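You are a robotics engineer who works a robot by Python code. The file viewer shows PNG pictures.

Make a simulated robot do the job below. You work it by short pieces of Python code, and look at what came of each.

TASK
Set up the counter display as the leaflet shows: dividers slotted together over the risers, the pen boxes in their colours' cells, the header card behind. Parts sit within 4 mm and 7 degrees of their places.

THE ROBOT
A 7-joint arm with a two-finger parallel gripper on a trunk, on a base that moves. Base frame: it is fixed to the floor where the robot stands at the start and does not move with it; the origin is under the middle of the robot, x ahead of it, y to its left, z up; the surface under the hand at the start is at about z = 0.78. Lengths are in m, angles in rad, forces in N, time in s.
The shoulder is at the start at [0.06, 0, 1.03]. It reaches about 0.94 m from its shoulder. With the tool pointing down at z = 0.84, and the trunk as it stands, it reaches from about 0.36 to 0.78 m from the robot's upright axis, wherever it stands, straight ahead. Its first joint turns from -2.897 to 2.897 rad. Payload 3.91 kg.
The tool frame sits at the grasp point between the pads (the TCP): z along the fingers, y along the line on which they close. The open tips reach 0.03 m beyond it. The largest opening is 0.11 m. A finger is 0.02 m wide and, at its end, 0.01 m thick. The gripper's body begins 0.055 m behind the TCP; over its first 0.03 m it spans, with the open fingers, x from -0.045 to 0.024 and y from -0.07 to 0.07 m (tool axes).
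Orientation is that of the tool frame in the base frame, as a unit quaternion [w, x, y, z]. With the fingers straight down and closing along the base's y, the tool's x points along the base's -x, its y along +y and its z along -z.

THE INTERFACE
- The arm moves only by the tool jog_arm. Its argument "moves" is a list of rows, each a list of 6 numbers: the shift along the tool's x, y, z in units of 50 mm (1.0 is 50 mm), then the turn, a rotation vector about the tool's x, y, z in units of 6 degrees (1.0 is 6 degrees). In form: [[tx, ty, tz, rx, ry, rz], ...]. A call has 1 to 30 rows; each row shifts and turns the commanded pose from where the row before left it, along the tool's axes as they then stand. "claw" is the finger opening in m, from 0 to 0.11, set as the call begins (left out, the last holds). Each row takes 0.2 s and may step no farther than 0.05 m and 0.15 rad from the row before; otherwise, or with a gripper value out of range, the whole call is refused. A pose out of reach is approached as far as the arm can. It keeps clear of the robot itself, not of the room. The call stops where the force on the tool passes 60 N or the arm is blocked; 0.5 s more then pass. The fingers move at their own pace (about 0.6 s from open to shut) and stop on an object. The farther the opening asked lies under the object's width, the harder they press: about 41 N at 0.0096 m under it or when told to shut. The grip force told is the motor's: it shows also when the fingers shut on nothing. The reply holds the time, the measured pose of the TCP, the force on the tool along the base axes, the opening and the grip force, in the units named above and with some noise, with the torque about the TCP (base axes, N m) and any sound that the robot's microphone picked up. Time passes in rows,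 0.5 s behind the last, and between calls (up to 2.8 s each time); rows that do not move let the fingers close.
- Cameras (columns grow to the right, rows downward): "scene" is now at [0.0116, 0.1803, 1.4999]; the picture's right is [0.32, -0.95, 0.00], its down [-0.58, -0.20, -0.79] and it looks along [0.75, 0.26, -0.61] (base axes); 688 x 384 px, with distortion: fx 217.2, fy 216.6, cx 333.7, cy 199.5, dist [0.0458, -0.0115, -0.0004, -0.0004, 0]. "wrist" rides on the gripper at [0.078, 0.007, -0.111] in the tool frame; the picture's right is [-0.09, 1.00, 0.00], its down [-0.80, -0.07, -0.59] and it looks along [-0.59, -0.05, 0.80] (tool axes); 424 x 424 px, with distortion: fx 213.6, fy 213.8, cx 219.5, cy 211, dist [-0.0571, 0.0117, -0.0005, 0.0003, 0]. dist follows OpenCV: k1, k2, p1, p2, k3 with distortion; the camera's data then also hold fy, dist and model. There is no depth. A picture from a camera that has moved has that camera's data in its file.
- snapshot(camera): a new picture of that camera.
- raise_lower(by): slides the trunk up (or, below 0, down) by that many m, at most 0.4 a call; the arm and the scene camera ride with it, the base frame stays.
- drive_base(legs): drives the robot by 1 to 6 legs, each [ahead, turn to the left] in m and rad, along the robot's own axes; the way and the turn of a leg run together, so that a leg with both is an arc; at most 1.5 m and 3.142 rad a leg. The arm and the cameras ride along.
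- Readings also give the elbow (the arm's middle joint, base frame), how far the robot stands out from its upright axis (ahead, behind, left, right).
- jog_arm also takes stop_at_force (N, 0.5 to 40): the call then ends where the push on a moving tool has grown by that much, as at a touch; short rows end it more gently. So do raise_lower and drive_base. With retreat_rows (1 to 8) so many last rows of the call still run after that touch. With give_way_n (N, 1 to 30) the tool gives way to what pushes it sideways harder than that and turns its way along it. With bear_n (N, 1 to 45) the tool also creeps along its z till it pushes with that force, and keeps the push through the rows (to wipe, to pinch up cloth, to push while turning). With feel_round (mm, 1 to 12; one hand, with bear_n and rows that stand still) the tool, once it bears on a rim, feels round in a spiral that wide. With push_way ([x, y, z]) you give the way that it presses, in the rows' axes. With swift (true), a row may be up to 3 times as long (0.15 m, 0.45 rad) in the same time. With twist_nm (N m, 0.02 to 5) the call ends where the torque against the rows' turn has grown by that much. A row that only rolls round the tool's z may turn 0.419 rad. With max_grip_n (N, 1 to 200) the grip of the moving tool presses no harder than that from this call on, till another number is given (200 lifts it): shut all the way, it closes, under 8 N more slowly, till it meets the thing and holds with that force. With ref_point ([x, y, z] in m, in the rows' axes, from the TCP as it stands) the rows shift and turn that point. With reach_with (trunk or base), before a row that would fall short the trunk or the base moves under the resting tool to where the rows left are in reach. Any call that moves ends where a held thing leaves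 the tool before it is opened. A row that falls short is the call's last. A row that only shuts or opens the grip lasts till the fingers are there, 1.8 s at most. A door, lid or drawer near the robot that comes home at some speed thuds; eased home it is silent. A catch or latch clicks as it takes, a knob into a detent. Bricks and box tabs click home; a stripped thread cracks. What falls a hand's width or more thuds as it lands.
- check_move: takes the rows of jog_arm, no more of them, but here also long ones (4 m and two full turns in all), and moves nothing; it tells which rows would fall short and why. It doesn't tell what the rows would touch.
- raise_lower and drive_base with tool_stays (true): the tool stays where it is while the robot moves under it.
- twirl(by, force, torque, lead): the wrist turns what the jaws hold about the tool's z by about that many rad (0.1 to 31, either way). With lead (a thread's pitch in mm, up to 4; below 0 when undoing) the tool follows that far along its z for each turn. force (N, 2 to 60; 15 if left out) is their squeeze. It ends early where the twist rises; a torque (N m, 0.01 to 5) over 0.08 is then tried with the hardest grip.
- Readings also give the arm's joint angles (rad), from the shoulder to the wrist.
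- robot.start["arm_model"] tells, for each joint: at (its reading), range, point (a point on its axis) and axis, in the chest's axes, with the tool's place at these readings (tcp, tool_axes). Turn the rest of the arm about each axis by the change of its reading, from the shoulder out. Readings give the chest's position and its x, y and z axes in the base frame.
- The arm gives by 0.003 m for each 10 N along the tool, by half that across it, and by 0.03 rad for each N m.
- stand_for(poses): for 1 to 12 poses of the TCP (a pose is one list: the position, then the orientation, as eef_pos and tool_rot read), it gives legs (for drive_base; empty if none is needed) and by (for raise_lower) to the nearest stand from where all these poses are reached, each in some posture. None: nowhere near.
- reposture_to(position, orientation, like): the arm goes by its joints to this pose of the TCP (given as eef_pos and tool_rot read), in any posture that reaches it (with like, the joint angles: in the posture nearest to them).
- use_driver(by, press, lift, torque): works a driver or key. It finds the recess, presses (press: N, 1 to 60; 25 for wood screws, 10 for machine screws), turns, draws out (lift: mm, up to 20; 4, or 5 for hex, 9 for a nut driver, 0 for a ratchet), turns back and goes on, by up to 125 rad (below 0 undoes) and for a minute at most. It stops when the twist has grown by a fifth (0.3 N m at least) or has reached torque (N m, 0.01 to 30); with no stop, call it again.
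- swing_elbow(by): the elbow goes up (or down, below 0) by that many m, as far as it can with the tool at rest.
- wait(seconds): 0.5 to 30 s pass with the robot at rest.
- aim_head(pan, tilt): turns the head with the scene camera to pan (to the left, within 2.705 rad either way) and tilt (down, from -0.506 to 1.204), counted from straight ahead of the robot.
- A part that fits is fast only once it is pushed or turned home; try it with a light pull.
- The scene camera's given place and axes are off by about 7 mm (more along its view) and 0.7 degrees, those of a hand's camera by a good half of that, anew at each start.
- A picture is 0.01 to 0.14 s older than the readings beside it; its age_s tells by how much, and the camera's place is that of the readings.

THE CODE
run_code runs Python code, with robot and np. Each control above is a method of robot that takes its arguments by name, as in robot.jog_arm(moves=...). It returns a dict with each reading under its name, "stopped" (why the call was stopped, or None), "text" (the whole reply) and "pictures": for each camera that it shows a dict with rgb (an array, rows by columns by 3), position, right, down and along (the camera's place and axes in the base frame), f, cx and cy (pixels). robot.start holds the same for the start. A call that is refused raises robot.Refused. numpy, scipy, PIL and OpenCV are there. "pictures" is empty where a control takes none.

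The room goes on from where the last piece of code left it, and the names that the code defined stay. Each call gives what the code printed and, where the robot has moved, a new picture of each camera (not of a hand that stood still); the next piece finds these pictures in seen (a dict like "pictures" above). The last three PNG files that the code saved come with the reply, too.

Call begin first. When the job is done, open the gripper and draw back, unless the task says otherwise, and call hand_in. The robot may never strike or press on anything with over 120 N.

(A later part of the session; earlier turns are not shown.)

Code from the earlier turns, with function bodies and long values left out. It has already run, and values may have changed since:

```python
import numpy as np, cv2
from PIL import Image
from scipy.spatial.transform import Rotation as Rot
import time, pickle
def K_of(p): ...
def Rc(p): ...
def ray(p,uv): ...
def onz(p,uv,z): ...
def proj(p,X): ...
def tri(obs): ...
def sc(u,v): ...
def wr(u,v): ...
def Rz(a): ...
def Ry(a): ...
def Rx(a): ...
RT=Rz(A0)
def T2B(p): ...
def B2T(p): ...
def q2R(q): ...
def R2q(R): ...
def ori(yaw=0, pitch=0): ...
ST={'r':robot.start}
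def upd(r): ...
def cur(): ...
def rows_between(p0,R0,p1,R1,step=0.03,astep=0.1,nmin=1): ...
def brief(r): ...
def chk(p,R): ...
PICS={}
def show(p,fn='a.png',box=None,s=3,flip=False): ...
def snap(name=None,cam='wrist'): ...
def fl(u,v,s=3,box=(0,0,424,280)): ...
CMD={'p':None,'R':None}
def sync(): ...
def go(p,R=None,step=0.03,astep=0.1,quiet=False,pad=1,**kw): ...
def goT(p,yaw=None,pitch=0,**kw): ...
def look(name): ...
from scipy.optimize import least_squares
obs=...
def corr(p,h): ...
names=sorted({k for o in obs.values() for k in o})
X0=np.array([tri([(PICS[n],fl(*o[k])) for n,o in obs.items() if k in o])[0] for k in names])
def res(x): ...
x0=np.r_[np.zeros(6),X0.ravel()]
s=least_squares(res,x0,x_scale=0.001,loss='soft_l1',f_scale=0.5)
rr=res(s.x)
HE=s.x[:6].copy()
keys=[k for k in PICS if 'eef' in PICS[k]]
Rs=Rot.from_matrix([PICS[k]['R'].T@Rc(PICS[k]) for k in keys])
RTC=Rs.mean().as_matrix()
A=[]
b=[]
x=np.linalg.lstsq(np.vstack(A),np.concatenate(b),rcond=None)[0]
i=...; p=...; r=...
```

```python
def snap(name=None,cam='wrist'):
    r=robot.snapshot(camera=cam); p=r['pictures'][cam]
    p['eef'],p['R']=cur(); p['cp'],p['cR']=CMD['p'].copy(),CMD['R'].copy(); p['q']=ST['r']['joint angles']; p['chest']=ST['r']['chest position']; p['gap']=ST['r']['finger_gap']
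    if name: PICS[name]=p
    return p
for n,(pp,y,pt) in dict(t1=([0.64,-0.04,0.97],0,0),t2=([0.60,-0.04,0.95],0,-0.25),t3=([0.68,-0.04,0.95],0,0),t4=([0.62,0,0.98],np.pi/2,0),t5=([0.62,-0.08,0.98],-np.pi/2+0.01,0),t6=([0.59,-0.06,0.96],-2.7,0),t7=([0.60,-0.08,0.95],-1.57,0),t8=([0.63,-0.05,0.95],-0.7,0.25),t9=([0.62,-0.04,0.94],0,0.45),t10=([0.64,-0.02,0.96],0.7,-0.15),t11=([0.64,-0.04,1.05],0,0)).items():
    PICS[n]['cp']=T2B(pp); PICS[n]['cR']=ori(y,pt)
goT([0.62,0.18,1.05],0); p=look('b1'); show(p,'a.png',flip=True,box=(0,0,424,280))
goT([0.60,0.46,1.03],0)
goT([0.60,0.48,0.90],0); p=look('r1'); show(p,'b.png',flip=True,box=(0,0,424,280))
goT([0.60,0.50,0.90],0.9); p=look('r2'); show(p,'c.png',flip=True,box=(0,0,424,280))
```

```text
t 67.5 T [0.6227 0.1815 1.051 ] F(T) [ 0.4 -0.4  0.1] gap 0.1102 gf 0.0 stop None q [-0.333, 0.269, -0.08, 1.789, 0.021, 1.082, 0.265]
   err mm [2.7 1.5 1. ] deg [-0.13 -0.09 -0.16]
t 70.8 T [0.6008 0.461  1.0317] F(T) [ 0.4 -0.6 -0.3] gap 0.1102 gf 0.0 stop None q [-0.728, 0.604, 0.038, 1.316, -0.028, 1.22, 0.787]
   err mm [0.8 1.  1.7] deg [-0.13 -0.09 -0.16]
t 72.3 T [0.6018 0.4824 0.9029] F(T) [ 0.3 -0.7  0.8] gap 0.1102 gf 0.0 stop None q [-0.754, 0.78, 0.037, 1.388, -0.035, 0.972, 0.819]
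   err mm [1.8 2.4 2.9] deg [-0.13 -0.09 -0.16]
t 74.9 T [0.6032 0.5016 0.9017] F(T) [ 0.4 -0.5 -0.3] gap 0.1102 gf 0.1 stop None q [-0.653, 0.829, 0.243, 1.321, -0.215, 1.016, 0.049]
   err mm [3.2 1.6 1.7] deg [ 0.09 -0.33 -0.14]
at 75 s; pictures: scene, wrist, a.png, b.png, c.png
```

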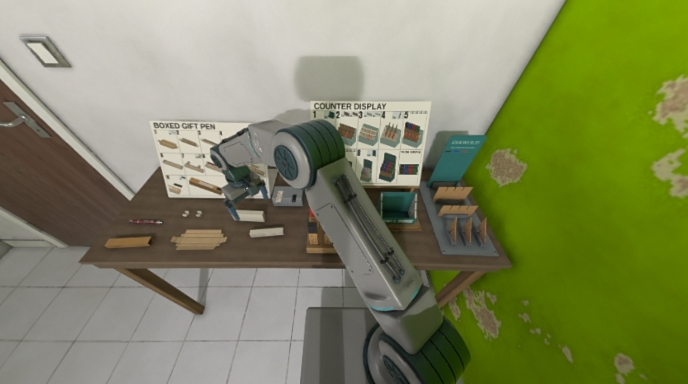

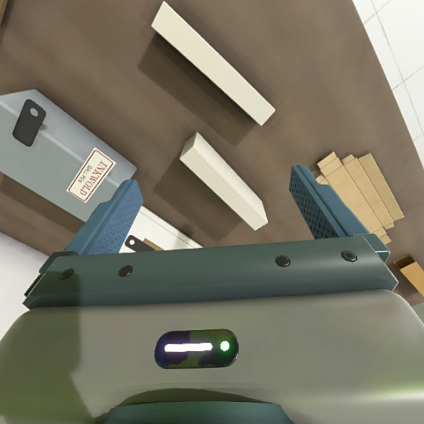

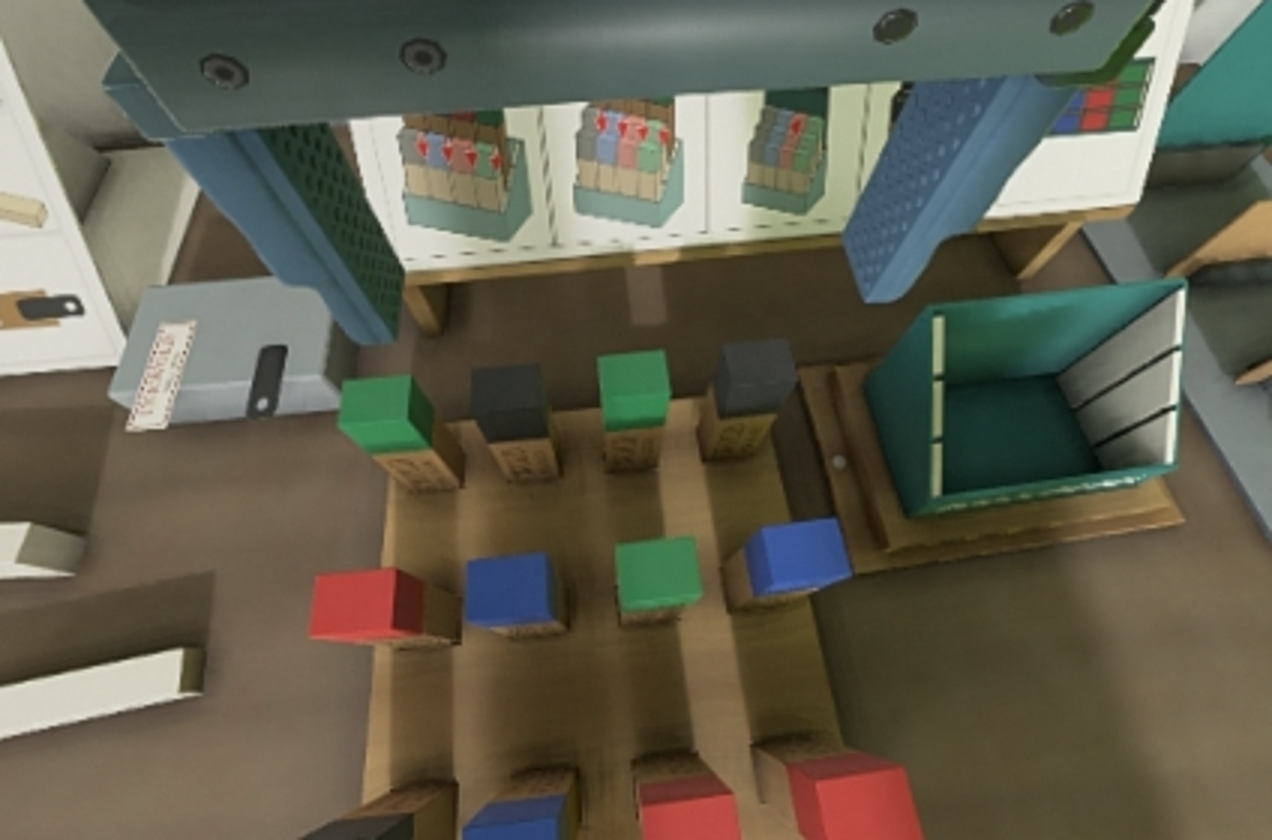

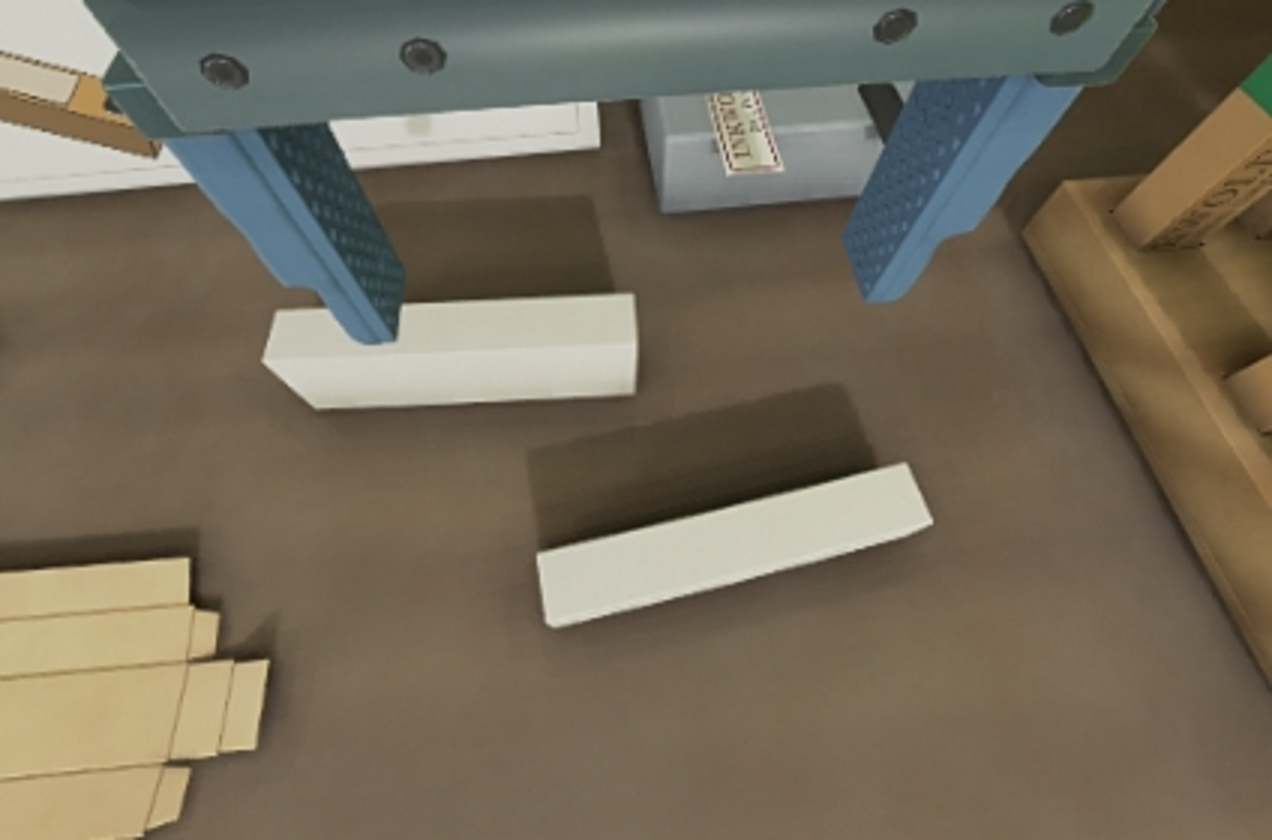

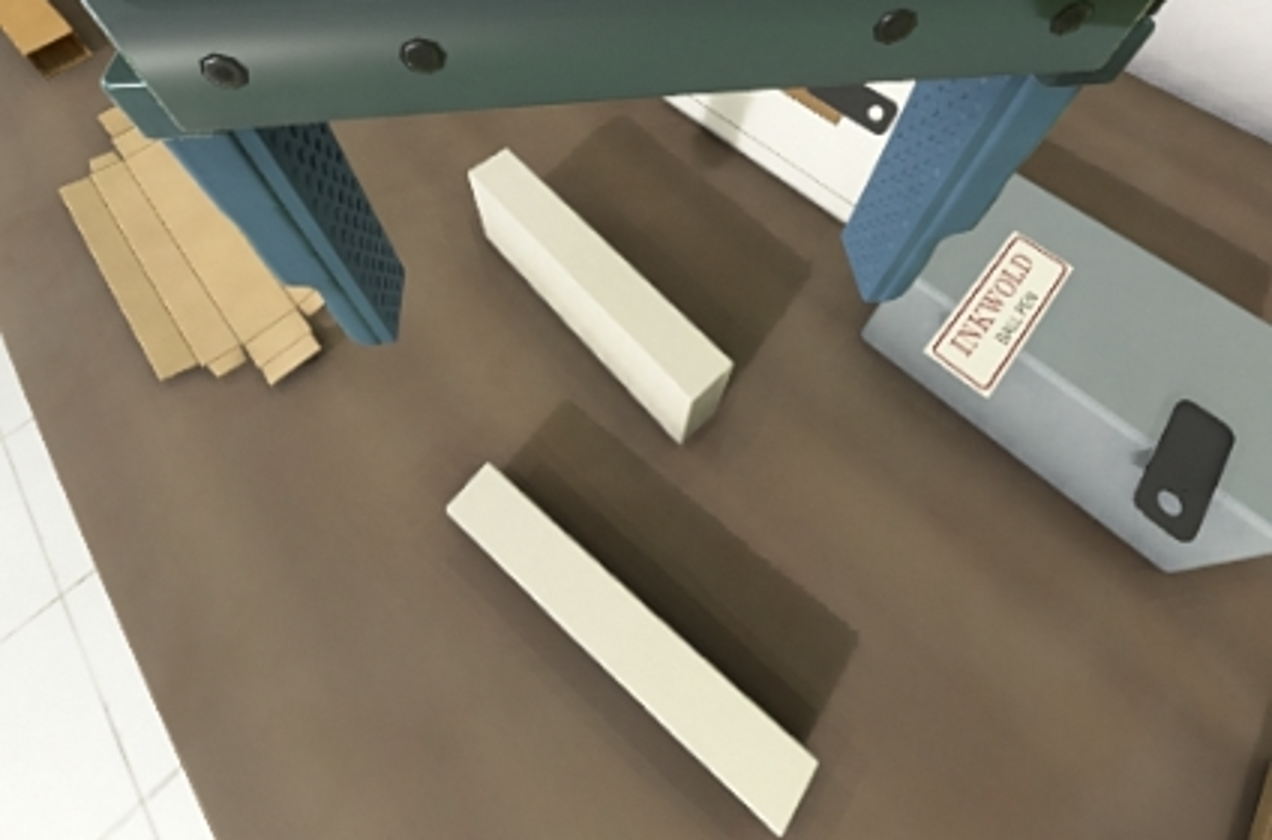

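```python
goT([0.60,0.47,0.90],-0.9); p=look('r3')
goT([0.58,0.46,1.04],0,quiet=True)
goT([0.56,0.2,1.04],0,quiet=True); p=look('b2')
goT([0.58,-0.22,1.02],0,quiet=True)
goT([0.60,-0.24,0.95],0); p=look('d1'); show(p,'a.png',flip=True,box=(0,0,424,280))
goT([0.66,-0.24,0.96],0,0.3); p=look('d2'); show(p,'b.png',flip=True,box=(0,0,424,280))
goT([0.62,-0.23,0.96],-np.pi/2,0.0); p=look('d3'); show(p,'c.png',flip=True,box=(0,0,424,280))
print(ST['r']['text'])
```

```text
t 79.3 T [0.601  0.4707 0.9025] F(T) [-0.   0.4 -0.1] gap 0.1102 gf 0.1 stop None q [-0.874, 0.766, -0.18, 1.431, 0.148, 0.955, 1.581]
   err mm [1.  0.7 2.5] deg [-0.23 -0.11 -0.29]
t 89.8 T [ 0.5982 -0.2389  0.9521] F(T) [-0.2 -0.2 -0.9] gap 0.1102 gf 0.1 stop None q [0.314, 0.536, -0.408, 1.735, 0.262, 0.925, -0.813]
   err mm [-1.8  1.1  2.1] deg [ 0.32 -0.18 -0.27]
t 91.6 T [ 0.6599 -0.2403  0.9626] F(T) [ 0.6 -0.7  0.6] gap 0.1102 gf 0.0 stop None q [0.414, 0.513, -0.272, 1.737, 0.478, 0.714, -0.953]
   err mm [-0.1 -0.3  2.6] deg [ 0.05 -0.15 -0.25]
t 95.9 T [ 0.6196 -0.2295  0.9628] F(T) [0.6 0.5 0. ] gap 0.1102 gf 0.1 stop None q [0.033, 0.641, -0.778, 1.686, 0.517, 1.026, 0.606]
   err mm [-0.4  0.5  2.8] deg [-0.06 -0.32 -0.46]
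t: 96.4
eef_pos: [0.6603, 0.0197, 0.9628]
tool_rot: [0.001, 0.561, 0.828, 0.003]
ft_force: [-0.1, -0.3, 0.5]
mean force: [0.26, 0.24, -0.05]
ft_torque: [0.03, 0.0, -0.01]
finger_gap: 0.1102
gripper_force: 0.1
joint angles: [0.033, 0.641, -0.778, 1.686, 0.517, 1.026, 0.606]
elbow: [0.3846, 0.1836, 1.3169]
trunk travel left (down, up): [-0.475, 0.135]
robot x, y, heading: [0.0857, 0.0932, 0.399]
stands out: [0.57, 0.255, 0.258, 0.346]
chest position: [0.088, 0.091, 1.0302]
chest axes: [[0.9214, 0.3887, 0.0], [-0.3887, 0.9214, 0.0], [0.0, 0.0, 1.0]]
head pan, tilt: [-0.002, 0.85]
at 96 s; pictures: scene, wrist, a.png, b.png, c.png
```

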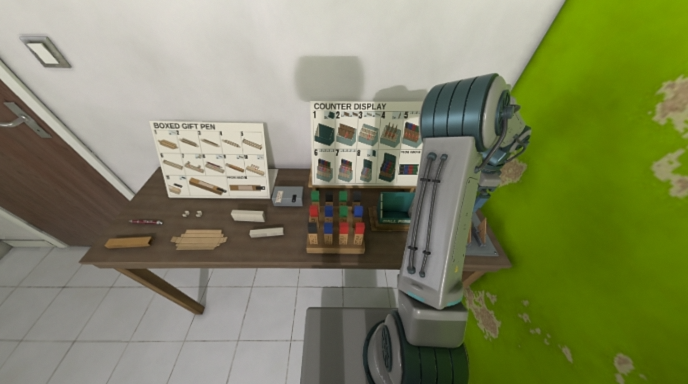

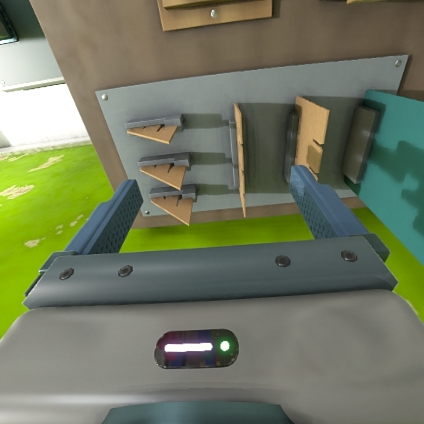

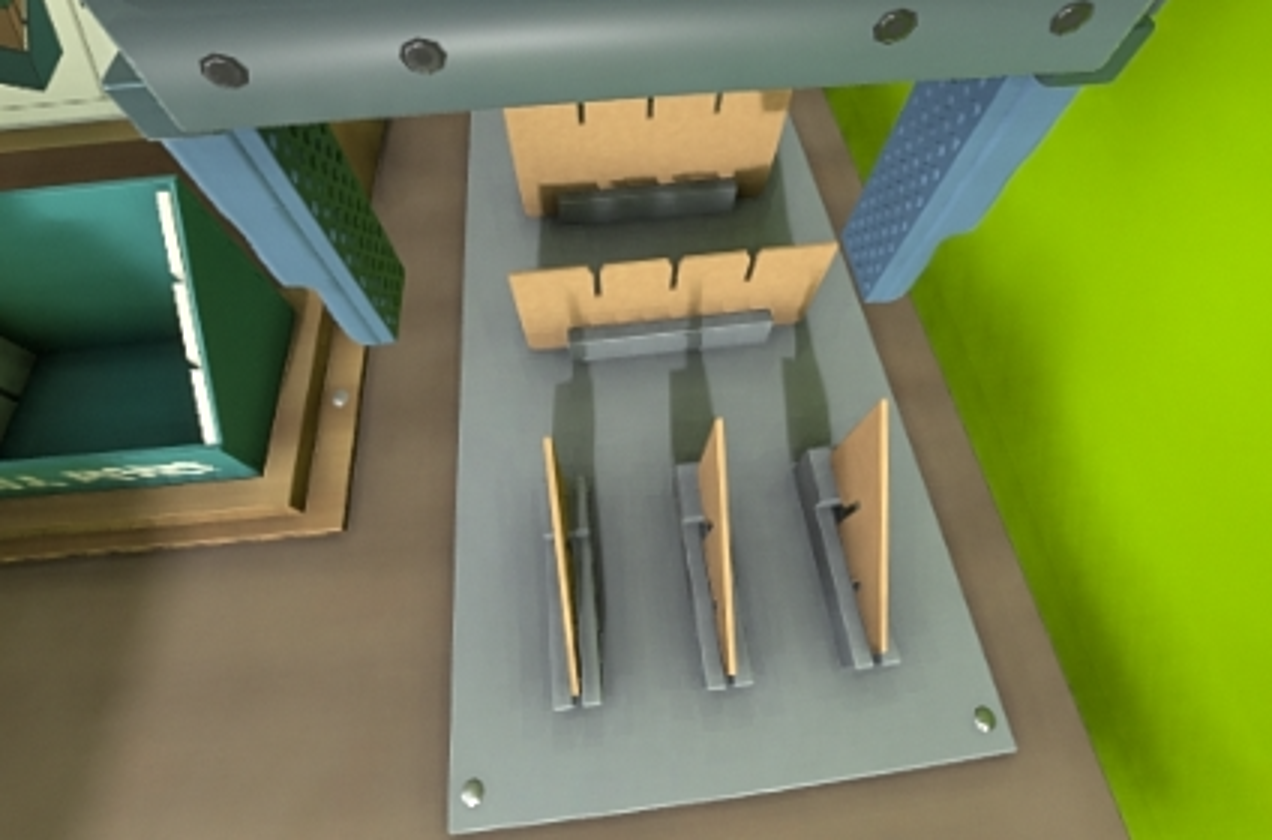

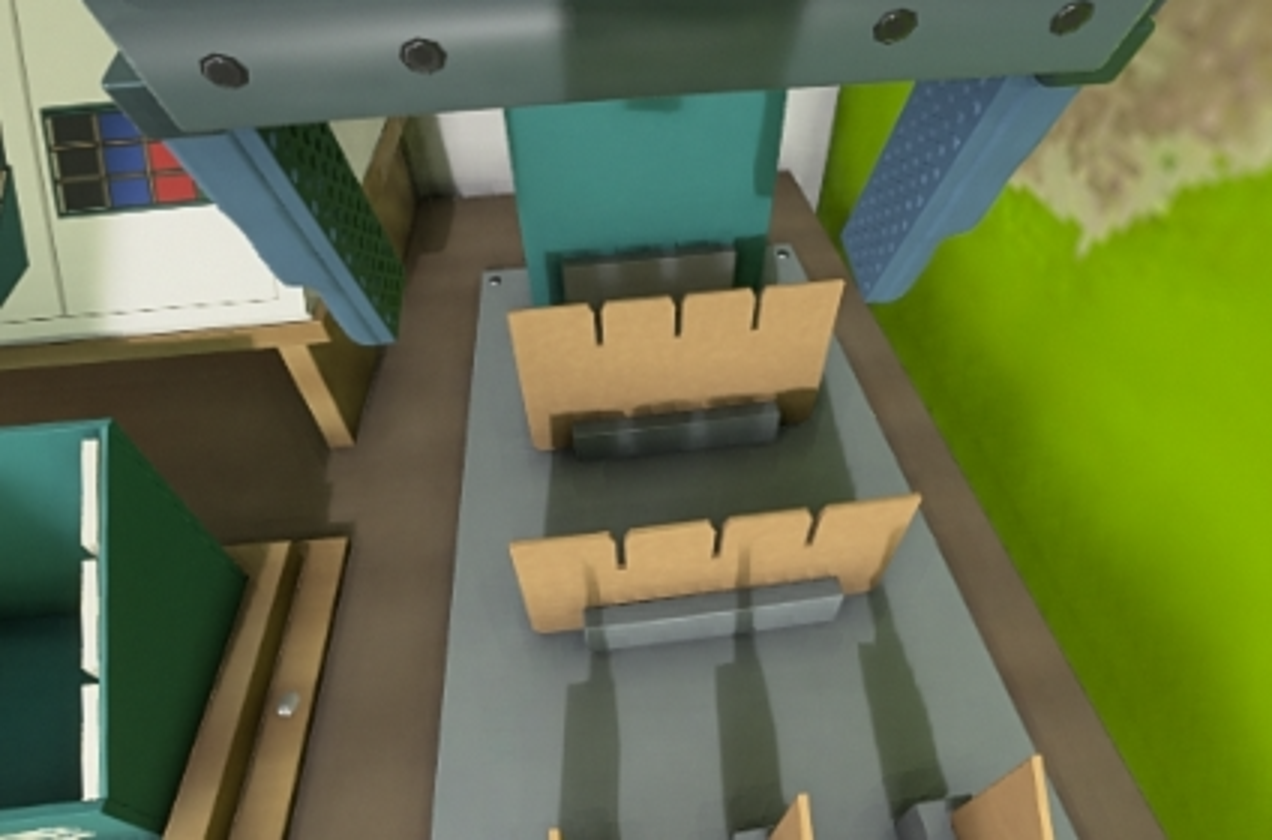

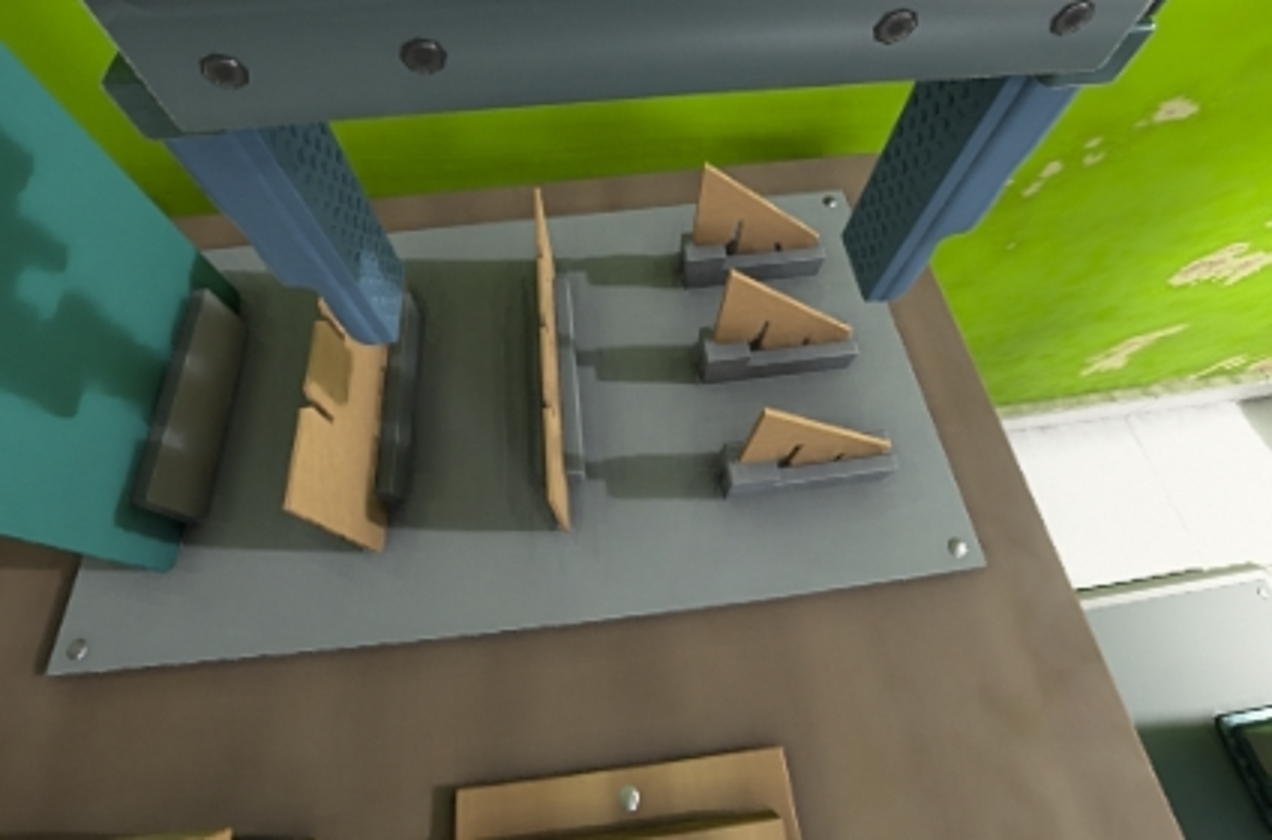

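```python
from scipy.ndimage import map_coordinates, gaussian_filter, spline_filter
def prism(poly,ax,lo,hi):
    # poly in the two other axes (cyclic order of remaining axes ascending); convex
    o=[i for i in range(3) if i!=ax]; n=len(poly)
    V=np.zeros((2*n,3)); V[:n,o]=poly; V[n:,o]=poly; V[:n,ax]=lo; V[n:,ax]=hi
    F=[(0,i,i+1) for i in range(1,n-1)]+[(n,n+i,n+i+1) for i in range(1,n-1)]
    for i in range(n):
        j=(i+1)%n; F+=[(i,j,n+j),(i,n+j,n+i)]
    return V[np.array(F)]
def box(a,b): return prism(np.array([[a[0],a[1]],[b[0],a[1]],[b[0],b[1]],[a[0],b[1]]]),2,a[2],b[2])
def occluded(o,X,Tr,eps=0.0012):
    if Tr is None or len(Tr)==0: return np.zeros(len(X),bool)
    D=X-o; L=np.linalg.norm(D,axis=1); D=D/L[:,None]
    e1=Tr[:,1]-Tr[:,0]; e2=Tr[:,2]-Tr[:,0]; s=o-Tr[:,0]; q=np.cross(s,e1)
    h=np.cross(D[:,None,:],e2[None]); a=(h*e1[None]).sum(2); a=np.where(abs(a)<1e-14,1e-14,a)
    u=(h*s[None]).sum(2)/a; v=(D@q.T)/a; t=(e2*q).sum(1)[None]/a
    return ((u>1e-6)&(v>1e-6)&(u+v<1-1e-6)&(t>0)&(t<L[:,None]-eps)).any(1)
def fproj(o,R,X,p):
    c=(X-o)@R; x=c[:,0]/c[:,2]; y=c[:,1]/c[:,2]; k1,k2,p1,p2,k3=p['dist']; r2=x*x+y*y; g=1+k1*r2+k2*r2*r2
    return np.c_[p['f']*(x*g+2*p1*x*y+p2*(r2+2*x*x))+p['cx'], p['fy']*(y*g+p1*(r2+2*y*y)+2*p2*x*y)+p['cy']]
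MOPEN=np.zeros((424,424),np.uint8)
cv2.fillPoly(MOPEN,[np.array([(0,300),(25,275),(45,250),(95,198),(110,192),(125,176),(141,176),(146,200),(126,250),(305,236),(286,190),(287,162),(308,162),(322,178),(370,228),(394,238),(400,285),(424,295),(424,424),(0,424)])],1)
def imgf(p):
    if 'sp' not in p:
        im=p['rgb'].astype(float)
        p['sp']=[spline_filter(gaussian_filter(im[:,:,c],0.4),3) for c in range(3)]
    return p['sp']
def measure(p,uv,nrm,rng=2.5,thr=6):
    s=np.arange(-rng-0.5,rng+0.51,0.25); tg=np.c_[-nrm[:,1],nrm[:,0]]
    pts=uv[:,None,None,:]+s[None,:,None,None]*nrm[:,None,None,:]+np.array([-.7,0,.7])[None,None,:,None]*tg[:,None,None,:]
    I=np.stack([map_coordinates(c,[pts[...,1],pts[...,0]],order=3,prefilter=False,mode='nearest').mean(2) for c in imgf(p)],-1)
    G=np.linalg.norm(np.gradient(I,0.25,axis=1),axis=2)/np.sqrt(3)
    pk=np.zeros_like(G,bool); pk[:,2:-2]=(G[:,2:-2]>=G[:,1:-3])&(G[:,2:-2]>G[:,3:-1])
    sc_=np.where(pk,G*np.exp(-0.5*(s/(0.7*rng))**2),0); i=np.clip(sc_.argmax(1),1,len(s)-2); a=np.arange(len(uv))
    g0,g1,g2=G[a,i-1],G[a,i],G[a,i+1]; den=g0-2*g1+g2; d=np.where(abs(den)>1e-9,0.5*(g0-g2)/np.where(den==0,1,den),0)
    return s[i]+0.25*np.clip(d,-1,1),g1,(sc_.max(1)>0)&(g1>thr)
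def sample_edges(p,o,R,segs,Tr,rng=2.5,thr=6,mask=None,sp=2.0,end=1.5):
    # returns seg index, t, measured pixel, normal, strength
    if mask is None: mask=p.get('mask',MOPEN)
    ok=(((segs[:,0]-o)@R)[:,2]>0.02)&(((segs[:,1]-o)@R)[:,2]>0.02)
    a=fproj(o,R,segs[:,0],p); b=fproj(o,R,segs[:,1],p); L=np.linalg.norm(a-b,axis=1)
    idx=[];ts=[]
    for i in np.where(ok&(L>2*end+0.3))[0]:
        n=int(min(150,max(1,(L[i]-2*end)/sp))); t=(end+(np.arange(n)+.5)/n*(L[i]-2*end))/L[i]; idx+=[i]*n; ts+=list(t)
    idx=np.array(idx,int);ts=np.array(ts)
    X=segs[idx,0]+(segs[idx,1]-segs[idx,0])*ts[:,None]
    uv=fproj(o,R,X,p); tg=fproj(o,R,X+(segs[idx,1]-segs[idx,0])*1e-3,p)-uv; tg/=np.linalg.norm(tg,axis=1,keepdims=True); nr=np.c_[tg[:,1],-tg[:,0]]
    H,Wd=p['rgb'].shape[:2]; c=(X-o)@R
    k=(uv[:,0]>3)&(uv[:,0]<Wd-4)&(uv[:,1]>3)&(uv[:,1]<H-4)&(np.hypot(c[:,0],c[:,1])<1.6*c[:,2])
    k[k]&=mask[np.round(uv[k,1]).astype(int),np.round(uv[k,0]).astype(int)]==0
    k[k]&=~occluded(o,X[k],Tr)
    idx,ts,uv,nr=idx[k],ts[k],uv[k],nr[k]
    if len(idx)==0: return idx,ts,uv,nr,ts
    d,g,k=measure(p,uv,nr,rng,thr)
    return idx[k],ts[k],(uv+nr*d[:,None])[k],nr[k],g[k]
def edge_res(p,o,R,segs,m):
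    idx,ts,uv,nr,g=m
    X=segs[idx,0]+(segs[idx,1]-segs[idx,0])*ts[:,None]
    return ((fproj(o,R,X,p)-uv)*nr).sum(1)
def overlay(p,o,R,segs,m=None,fn='a.png',box=(0,0,424,280),s=3,Tr=None,col=(255,0,255)):
    im=cv2.resize(p['rgb'][box[1]:box[3],box[0]:box[2]],None,fx=s,fy=s,interpolation=cv2.INTER_CUBIC).copy()
    f=lambda uv:((uv-box[:2]+0.5)*s-0.5)
    for a,b in segs:
        X=a+(b-a)*np.linspace(0,1,25)[:,None]
        if (((X-o)@R)[:,2]<0.02).any(): continue
        uv=f(fproj(o,R,X,p)); oc=occluded(o,X,Tr)
        for i in range(24):
            if not(oc[i] or oc[i+1]) and abs(uv[i:i+2]).max()<1e4: cv2.line(im,tuple(np.round(uv[i]*16).astype(int).tolist()),tuple(np.round(uv[i+1]*16).astype(int).tolist()),col,1,cv2.LINE_AA,4)
    if m is not None:
        for u in f(m[2]): cv2.circle(im,tuple(np.round(u*16).astype(int).tolist()),16,(255,255,0),-1,cv2.LINE_AA,4)
    im=im[::-1,::-1]
    if fn: Image.fromarray(im).save(fn)
    return im
def cam(p,h=None):
    h=HE if h is None else h; R=Rc(p); return p['position']+R@h[:3],R@Rot.from_rotvec(h[3:6]).as_matrix()
TP0=dict(uc=0.6315,vc=-0.027,psi=0.004,W=0.0665,D=0.036,zF=0.8333,zB=0.8984,t=0.002,tl=0.003,g0=-0.034,g1=-0.0135,g2=-0.0105,g3=0.009,g4=0.012,g5=0.0305,l0=0.866,l1=0.92,zf=0.788,nW=0.0945,nF=-0.056,nB=0.056,nz=0.786,nv=0.0)
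def tray_model(P,mesh=False):
    W,D,t,tl=P['W'],P['D'],P['t'],P['tl']; zl=lambda u:P['l0']+P['l1']*u; zf=P['zf']; S=[];M=[]
    g=[P['g%d'%i] for i in range(6)]
    for sg in (1,-1):
        vo=sg*(W-t); vi=sg*(W-t-tl)
        for k in range(3):
            a,b=g[2*k],g[2*k+1]
            S+=[[(a,vo,zl(a)),(b,vo,zl(b))],[(a,vi,zl(a)),(b,vi,zl(b))],[(a,vi,zl(a)),(a,vo,zl(a))],[(b,vi,zl(b)),(b,vo,zl(b))],[(a,vi,zl(a)),(a,vi,zf)],[(b,vi,zl(b)),(b,vi,zf)],[(a,vi,zf),(b,vi,zf)]]
            if mesh: M.append(prism(np.array([(a,zf),(b,zf),(b,zl(b)),(a,zl(a))]),1,vi,vo))
        S+=[[(-D,sg*W,P['zF']),(D,sg*W,P['zB'])]]
        S+=[[(P['nF'],P['nv']+sg*P['nW'],P['nz']),(P['nB'],P['nv']+sg*P['nW'],P['nz'])]]
        if mesh: M.append(prism(np.array([(-D,zf),(D,zf),(D,P['zB']),(-D,P['zF'])]),1,vo,sg*W))
    S+=[[(-D,W,P['zF']),(-D,-W,P['zF'])],[(D,W,P['zB']),(D,-W,P['zB'])]]
    S+=[[(P[k],P['nv']+P['nW'],P['nz']),(P[k],P['nv']-P['nW'],P['nz'])] for k in('nF','nB')]
    Rm=RT@Rz(P['psi']); o=T2B([P['uc'],P['vc'],0]); S=np.array(S)@Rm.T+o
    if not mesh: return S
    M+=[box((-D,-W,zf),(-D+t,W,P['zF'])),box((D-t,-W,zf),(D,W,P['zB'])),box((-D-.012,-W-.012,zf),(D+.012,W+.012,0.80))[[2,3]][:0]]
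    return S,np.concatenate(M)@Rm.T+o
Sg,Tr=tray_model(TP0,True)
for n,fn,bx in(('t3','a.png',(110,0,330,180)),('t4','b.png',(110,0,330,210)),('t8','c.png',(130,0,350,220))):
    o,R=cam(PICS[n]); overlay(PICS[n],o,R,Sg,None,fn,bx,6,Tr)
```

```text
at 96 s; pictures: a.png, b.png, c.png
```

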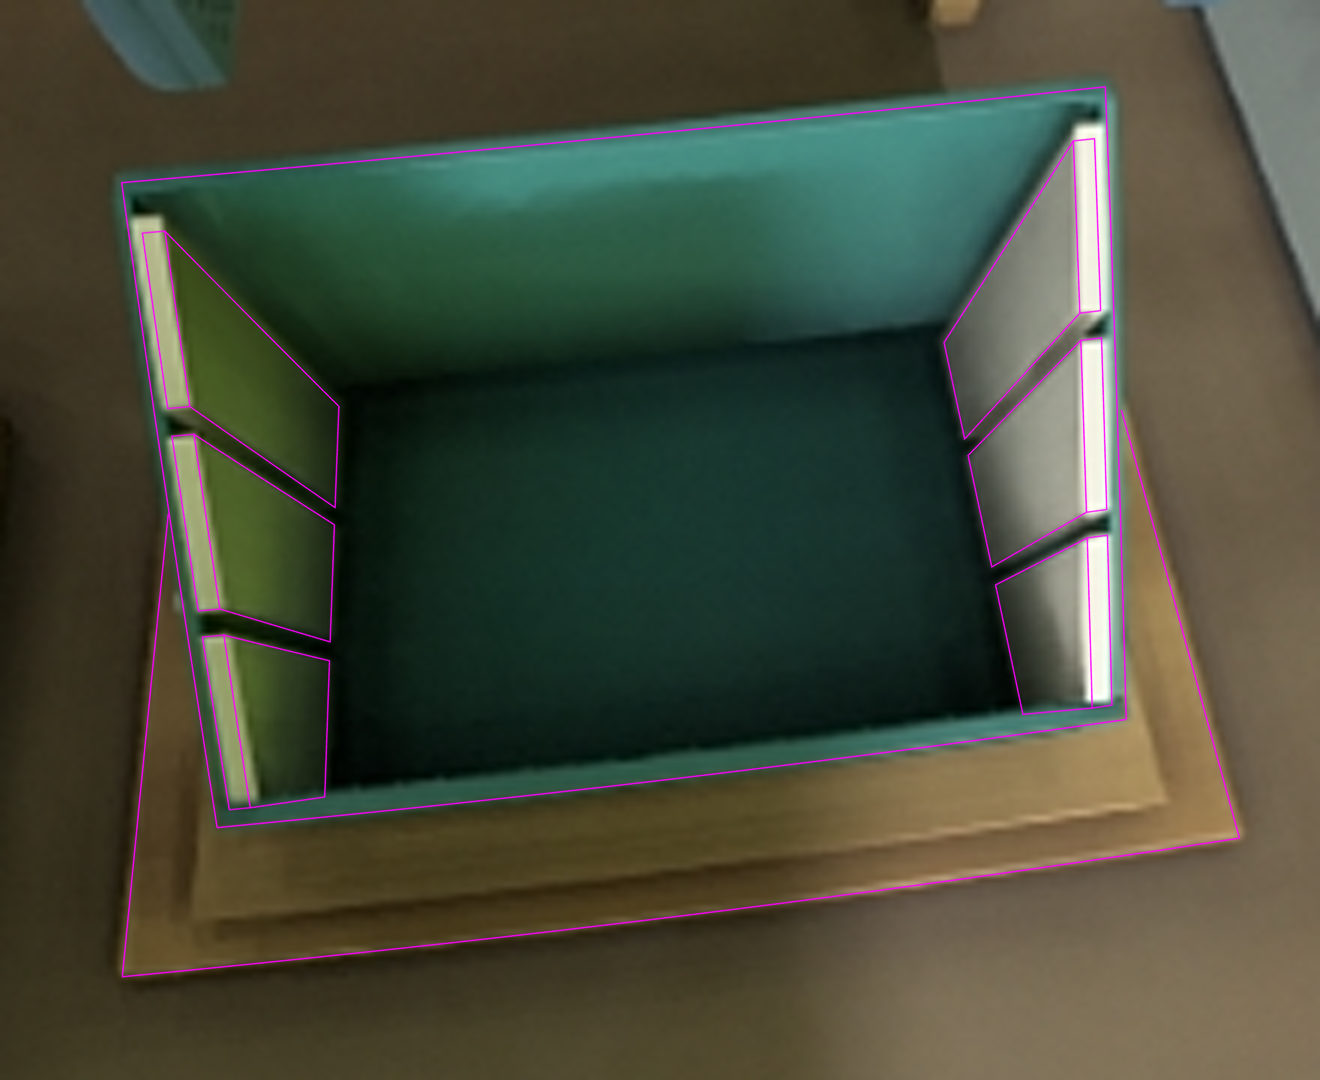

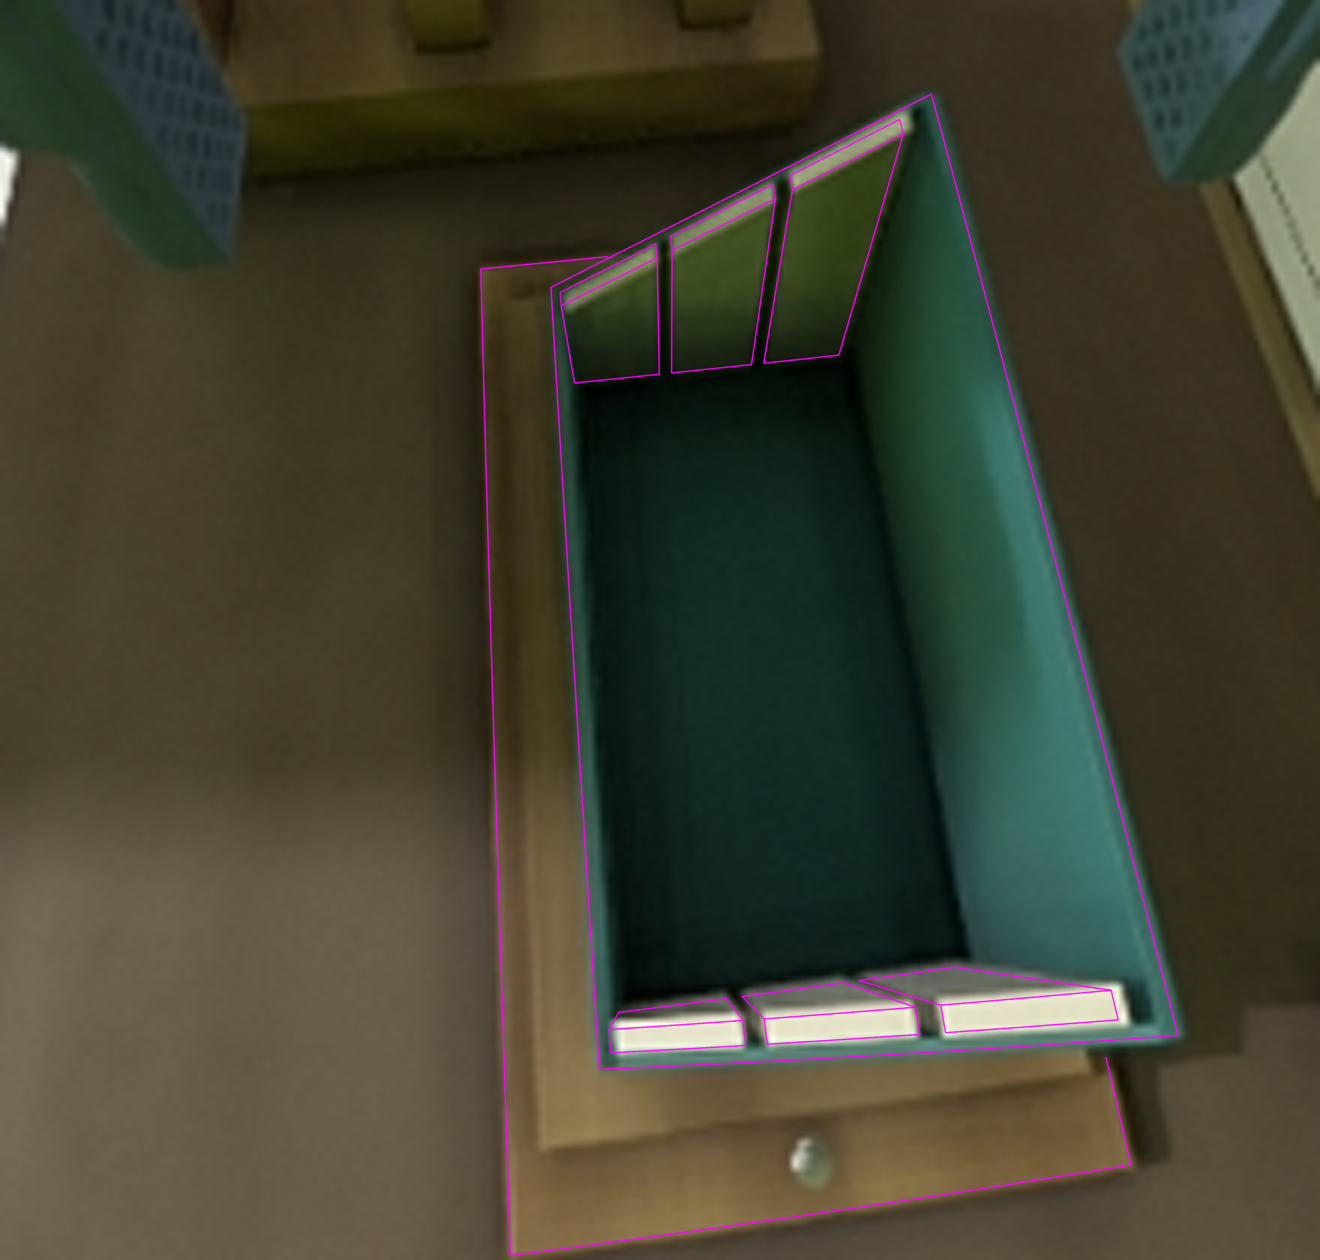

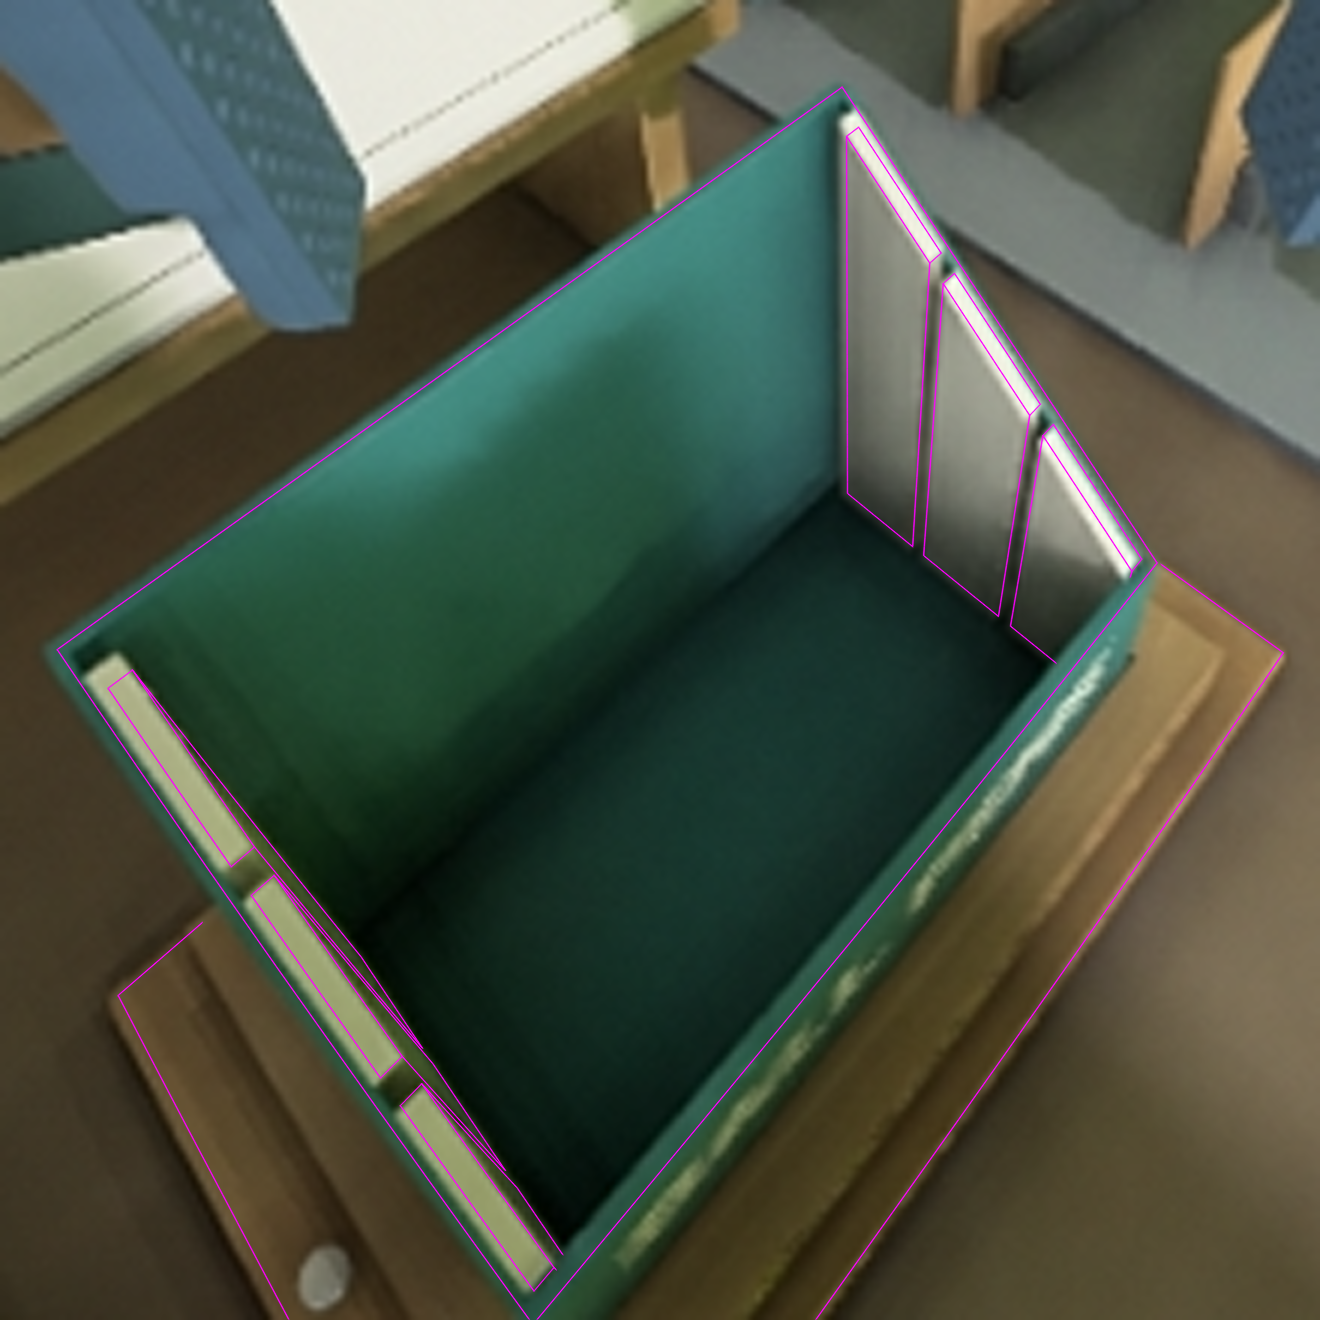

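```python
TV=['t%d'%i for i in range(1,12)]+['b1','d1','d2']
TP=dict(TP0); TP.update(tl=0.004,t=0.0016,g5=0.0317)
nseg=len(Sg); use=np.ones(nseg,bool); use[[21,44,46]]=False
pk=[k for k in TP if k not in('zF',)]
dP={n:np.zeros(6) for n in TV}
def vcam(n,h,d):
    o,R=cam(PICS[n],h); return o+d[:3],Rot.from_rotvec(d[3:]).as_matrix()@R
from scipy.sparse import lil_matrix
def fit_tray(rng):
    global HE
    Sg,Tr=tray_model(TP,True); Ms={}
    for n in TV:
        o,R=vcam(n,HE,dP[n]); Ms[n]=sample_edges(PICS[n],o,R,Sg[use],Tr,rng=rng,thr=5)
    def f(x):
        P_=dict(TP); P_.update(zip(pk,x[:len(pk)])); h=x[len(pk):len(pk)+6]; S_=tray_model(P_)[use]; out=[]
        for i,n in enumerate(TV):
            d=x[len(pk)+6+6*i:len(pk)+12+6*i]; o,R=vcam(n,h,d)
            e=edge_res(PICS[n],o,R,S_,Ms[n])/0.3
            out.append(0.35*np.sign(e)*np.sqrt(np.log1p(e*e))); out.append(d/np.array([.0006]*3+[.0015]*3))
        out.append(np.array([P_['W']-TP0['W'],P_['zB']-TP0['zB'],P_['D']-TP0['D']])/0.003)
        return np.concatenate(out)
    x0=np.r_[[TP[k] for k in pk],HE,np.concatenate([dP[n] for n in TV])]
    s=least_squares(f,x0,x_scale=0.001,max_nfev=12)
    TP.update(zip(pk,s.x[:len(pk)])); HE=s.x[len(pk):len(pk)+6].copy()
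    for i,n in enumerate(TV): dP[n]=s.x[len(pk)+6+6*i:len(pk)+12+6*i].copy()
    S_=tray_model(TP)[use]
    print('med res',[round(float(np.median(abs(edge_res(PICS[n],*vcam(n,HE,dP[n]),S_,Ms[n])))),2) for n in TV])
    return Ms,s
t0=time.time()
for rng in (2.0,1.5,1.2): Ms,s=fit_tray(rng)
print(time.time()-t0)
print({k:round(float(v)*1000,2) for k,v in TP.items()}); print(HE[:3]*1000,np.degrees(HE[3:]))
C=np.linalg.inv(s.jac.T@s.jac); print('sd HE',np.sqrt(np.diag(C))[len(pk):len(pk)+6]*1000)
for n in TV: print(n,np.round(B2T(dP[n][:3])*1000,2),np.round(np.degrees(B2T(dP[n][3:])),2))
Sg,Tr=tray_model(TP,True)
for n,fn,bx in(('t3','a.png',(110,0,330,180)),('t6','b.png',(90,0,310,180))):
    o,R=vcam(n,HE,dP[n]); overlay(PICS[n],o,R,Sg[use],Ms[n],fn,bx,6,Tr)
```

```text
med res [0.1, 0.13, 0.11, 0.11, 0.11, 0.09, 0.27, 0.13, 0.16, 0.06, 0.12, 0.14, 0.2, 0.25]
med res [0.1, 0.13, 0.1, 0.11, 0.1, 0.09, 0.12, 0.1, 0.11, 0.06, 0.11, 0.13, 0.15, 0.12]
med res [0.1, 0.13, 0.1, 0.11, 0.1, 0.09, 0.11, 0.1, 0.11, 0.06, 0.11, 0.13, 0.14, 0.12]
25.896328926086426
{'uc': 632.17, 'vc': -26.93, 'psi': 5.8, 'W': 66.6, 'D': 35.96, 'zF': 833.3, 'zB': 898.59, 't': 2.05, 'tl': 4.17, 'g0': -33.93, 'g1': -14.17, 'g2': -11.48, 'g3': 7.84, 'g4': 10.66, 'g5': 30.07, 'l0': 867.1, 'l1': 1005.09, 'zf': 788.49, 'nW': 95.07, 'nF': -57.01, 'nB': 56.52, 'nz': 785.06, 'nv': 0.14}
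[ 3.1874 -0.7373  2.8692] [0.0213 0.3744 0.5464]
sd HE [0.2697 0.6714 0.8658 0.75   1.2613 1.4974]
t1 [ 0.53 -0.08 -0.29] [ 0.01 -0.07  0.02]
t2 [-0.21 -0.36  0.28] [ 0.01 -0.02  0.01]
t3 [ 0.01  0.3  -0.12] [ 0.02  0.03 -0.01]
t4 [-0.29 -0.01  0.52] [ 0.04 -0.05  0.02]
t5 [ 0.41 -0.24  0.15] [ 0.01 -0.05  0.02]
t6 [0.64 0.37 0.3 ] [ 0.08  0.01 -0.02]
t7 [-0.8  -0.41 -0.09] [-0.02 -0.01  0.04]
t8 [ 0.24 -0.3  -0.25] [-0.02 -0.03 -0.03]
t9 [ 0.02 -0.43 -0.08] [-0.03  0.05 -0.06]
t10 [ 0.4   0.32 -0.11] [ 0.   -0.01  0.02]
t11 [-0.02  0.33  0.15] [ 0.02 -0.03 -0.  ]
b1 [-0.5   0.12 -0.19] [ 0.04  0.05 -0.04]
d1 [-0.19  0.36 -0.09] [0.03 0.03 0.02]
d2 [-0.24  0.03 -0.18] [0.01 0.05 0.  ]
at 96 s; pictures: a.png, b.png
```

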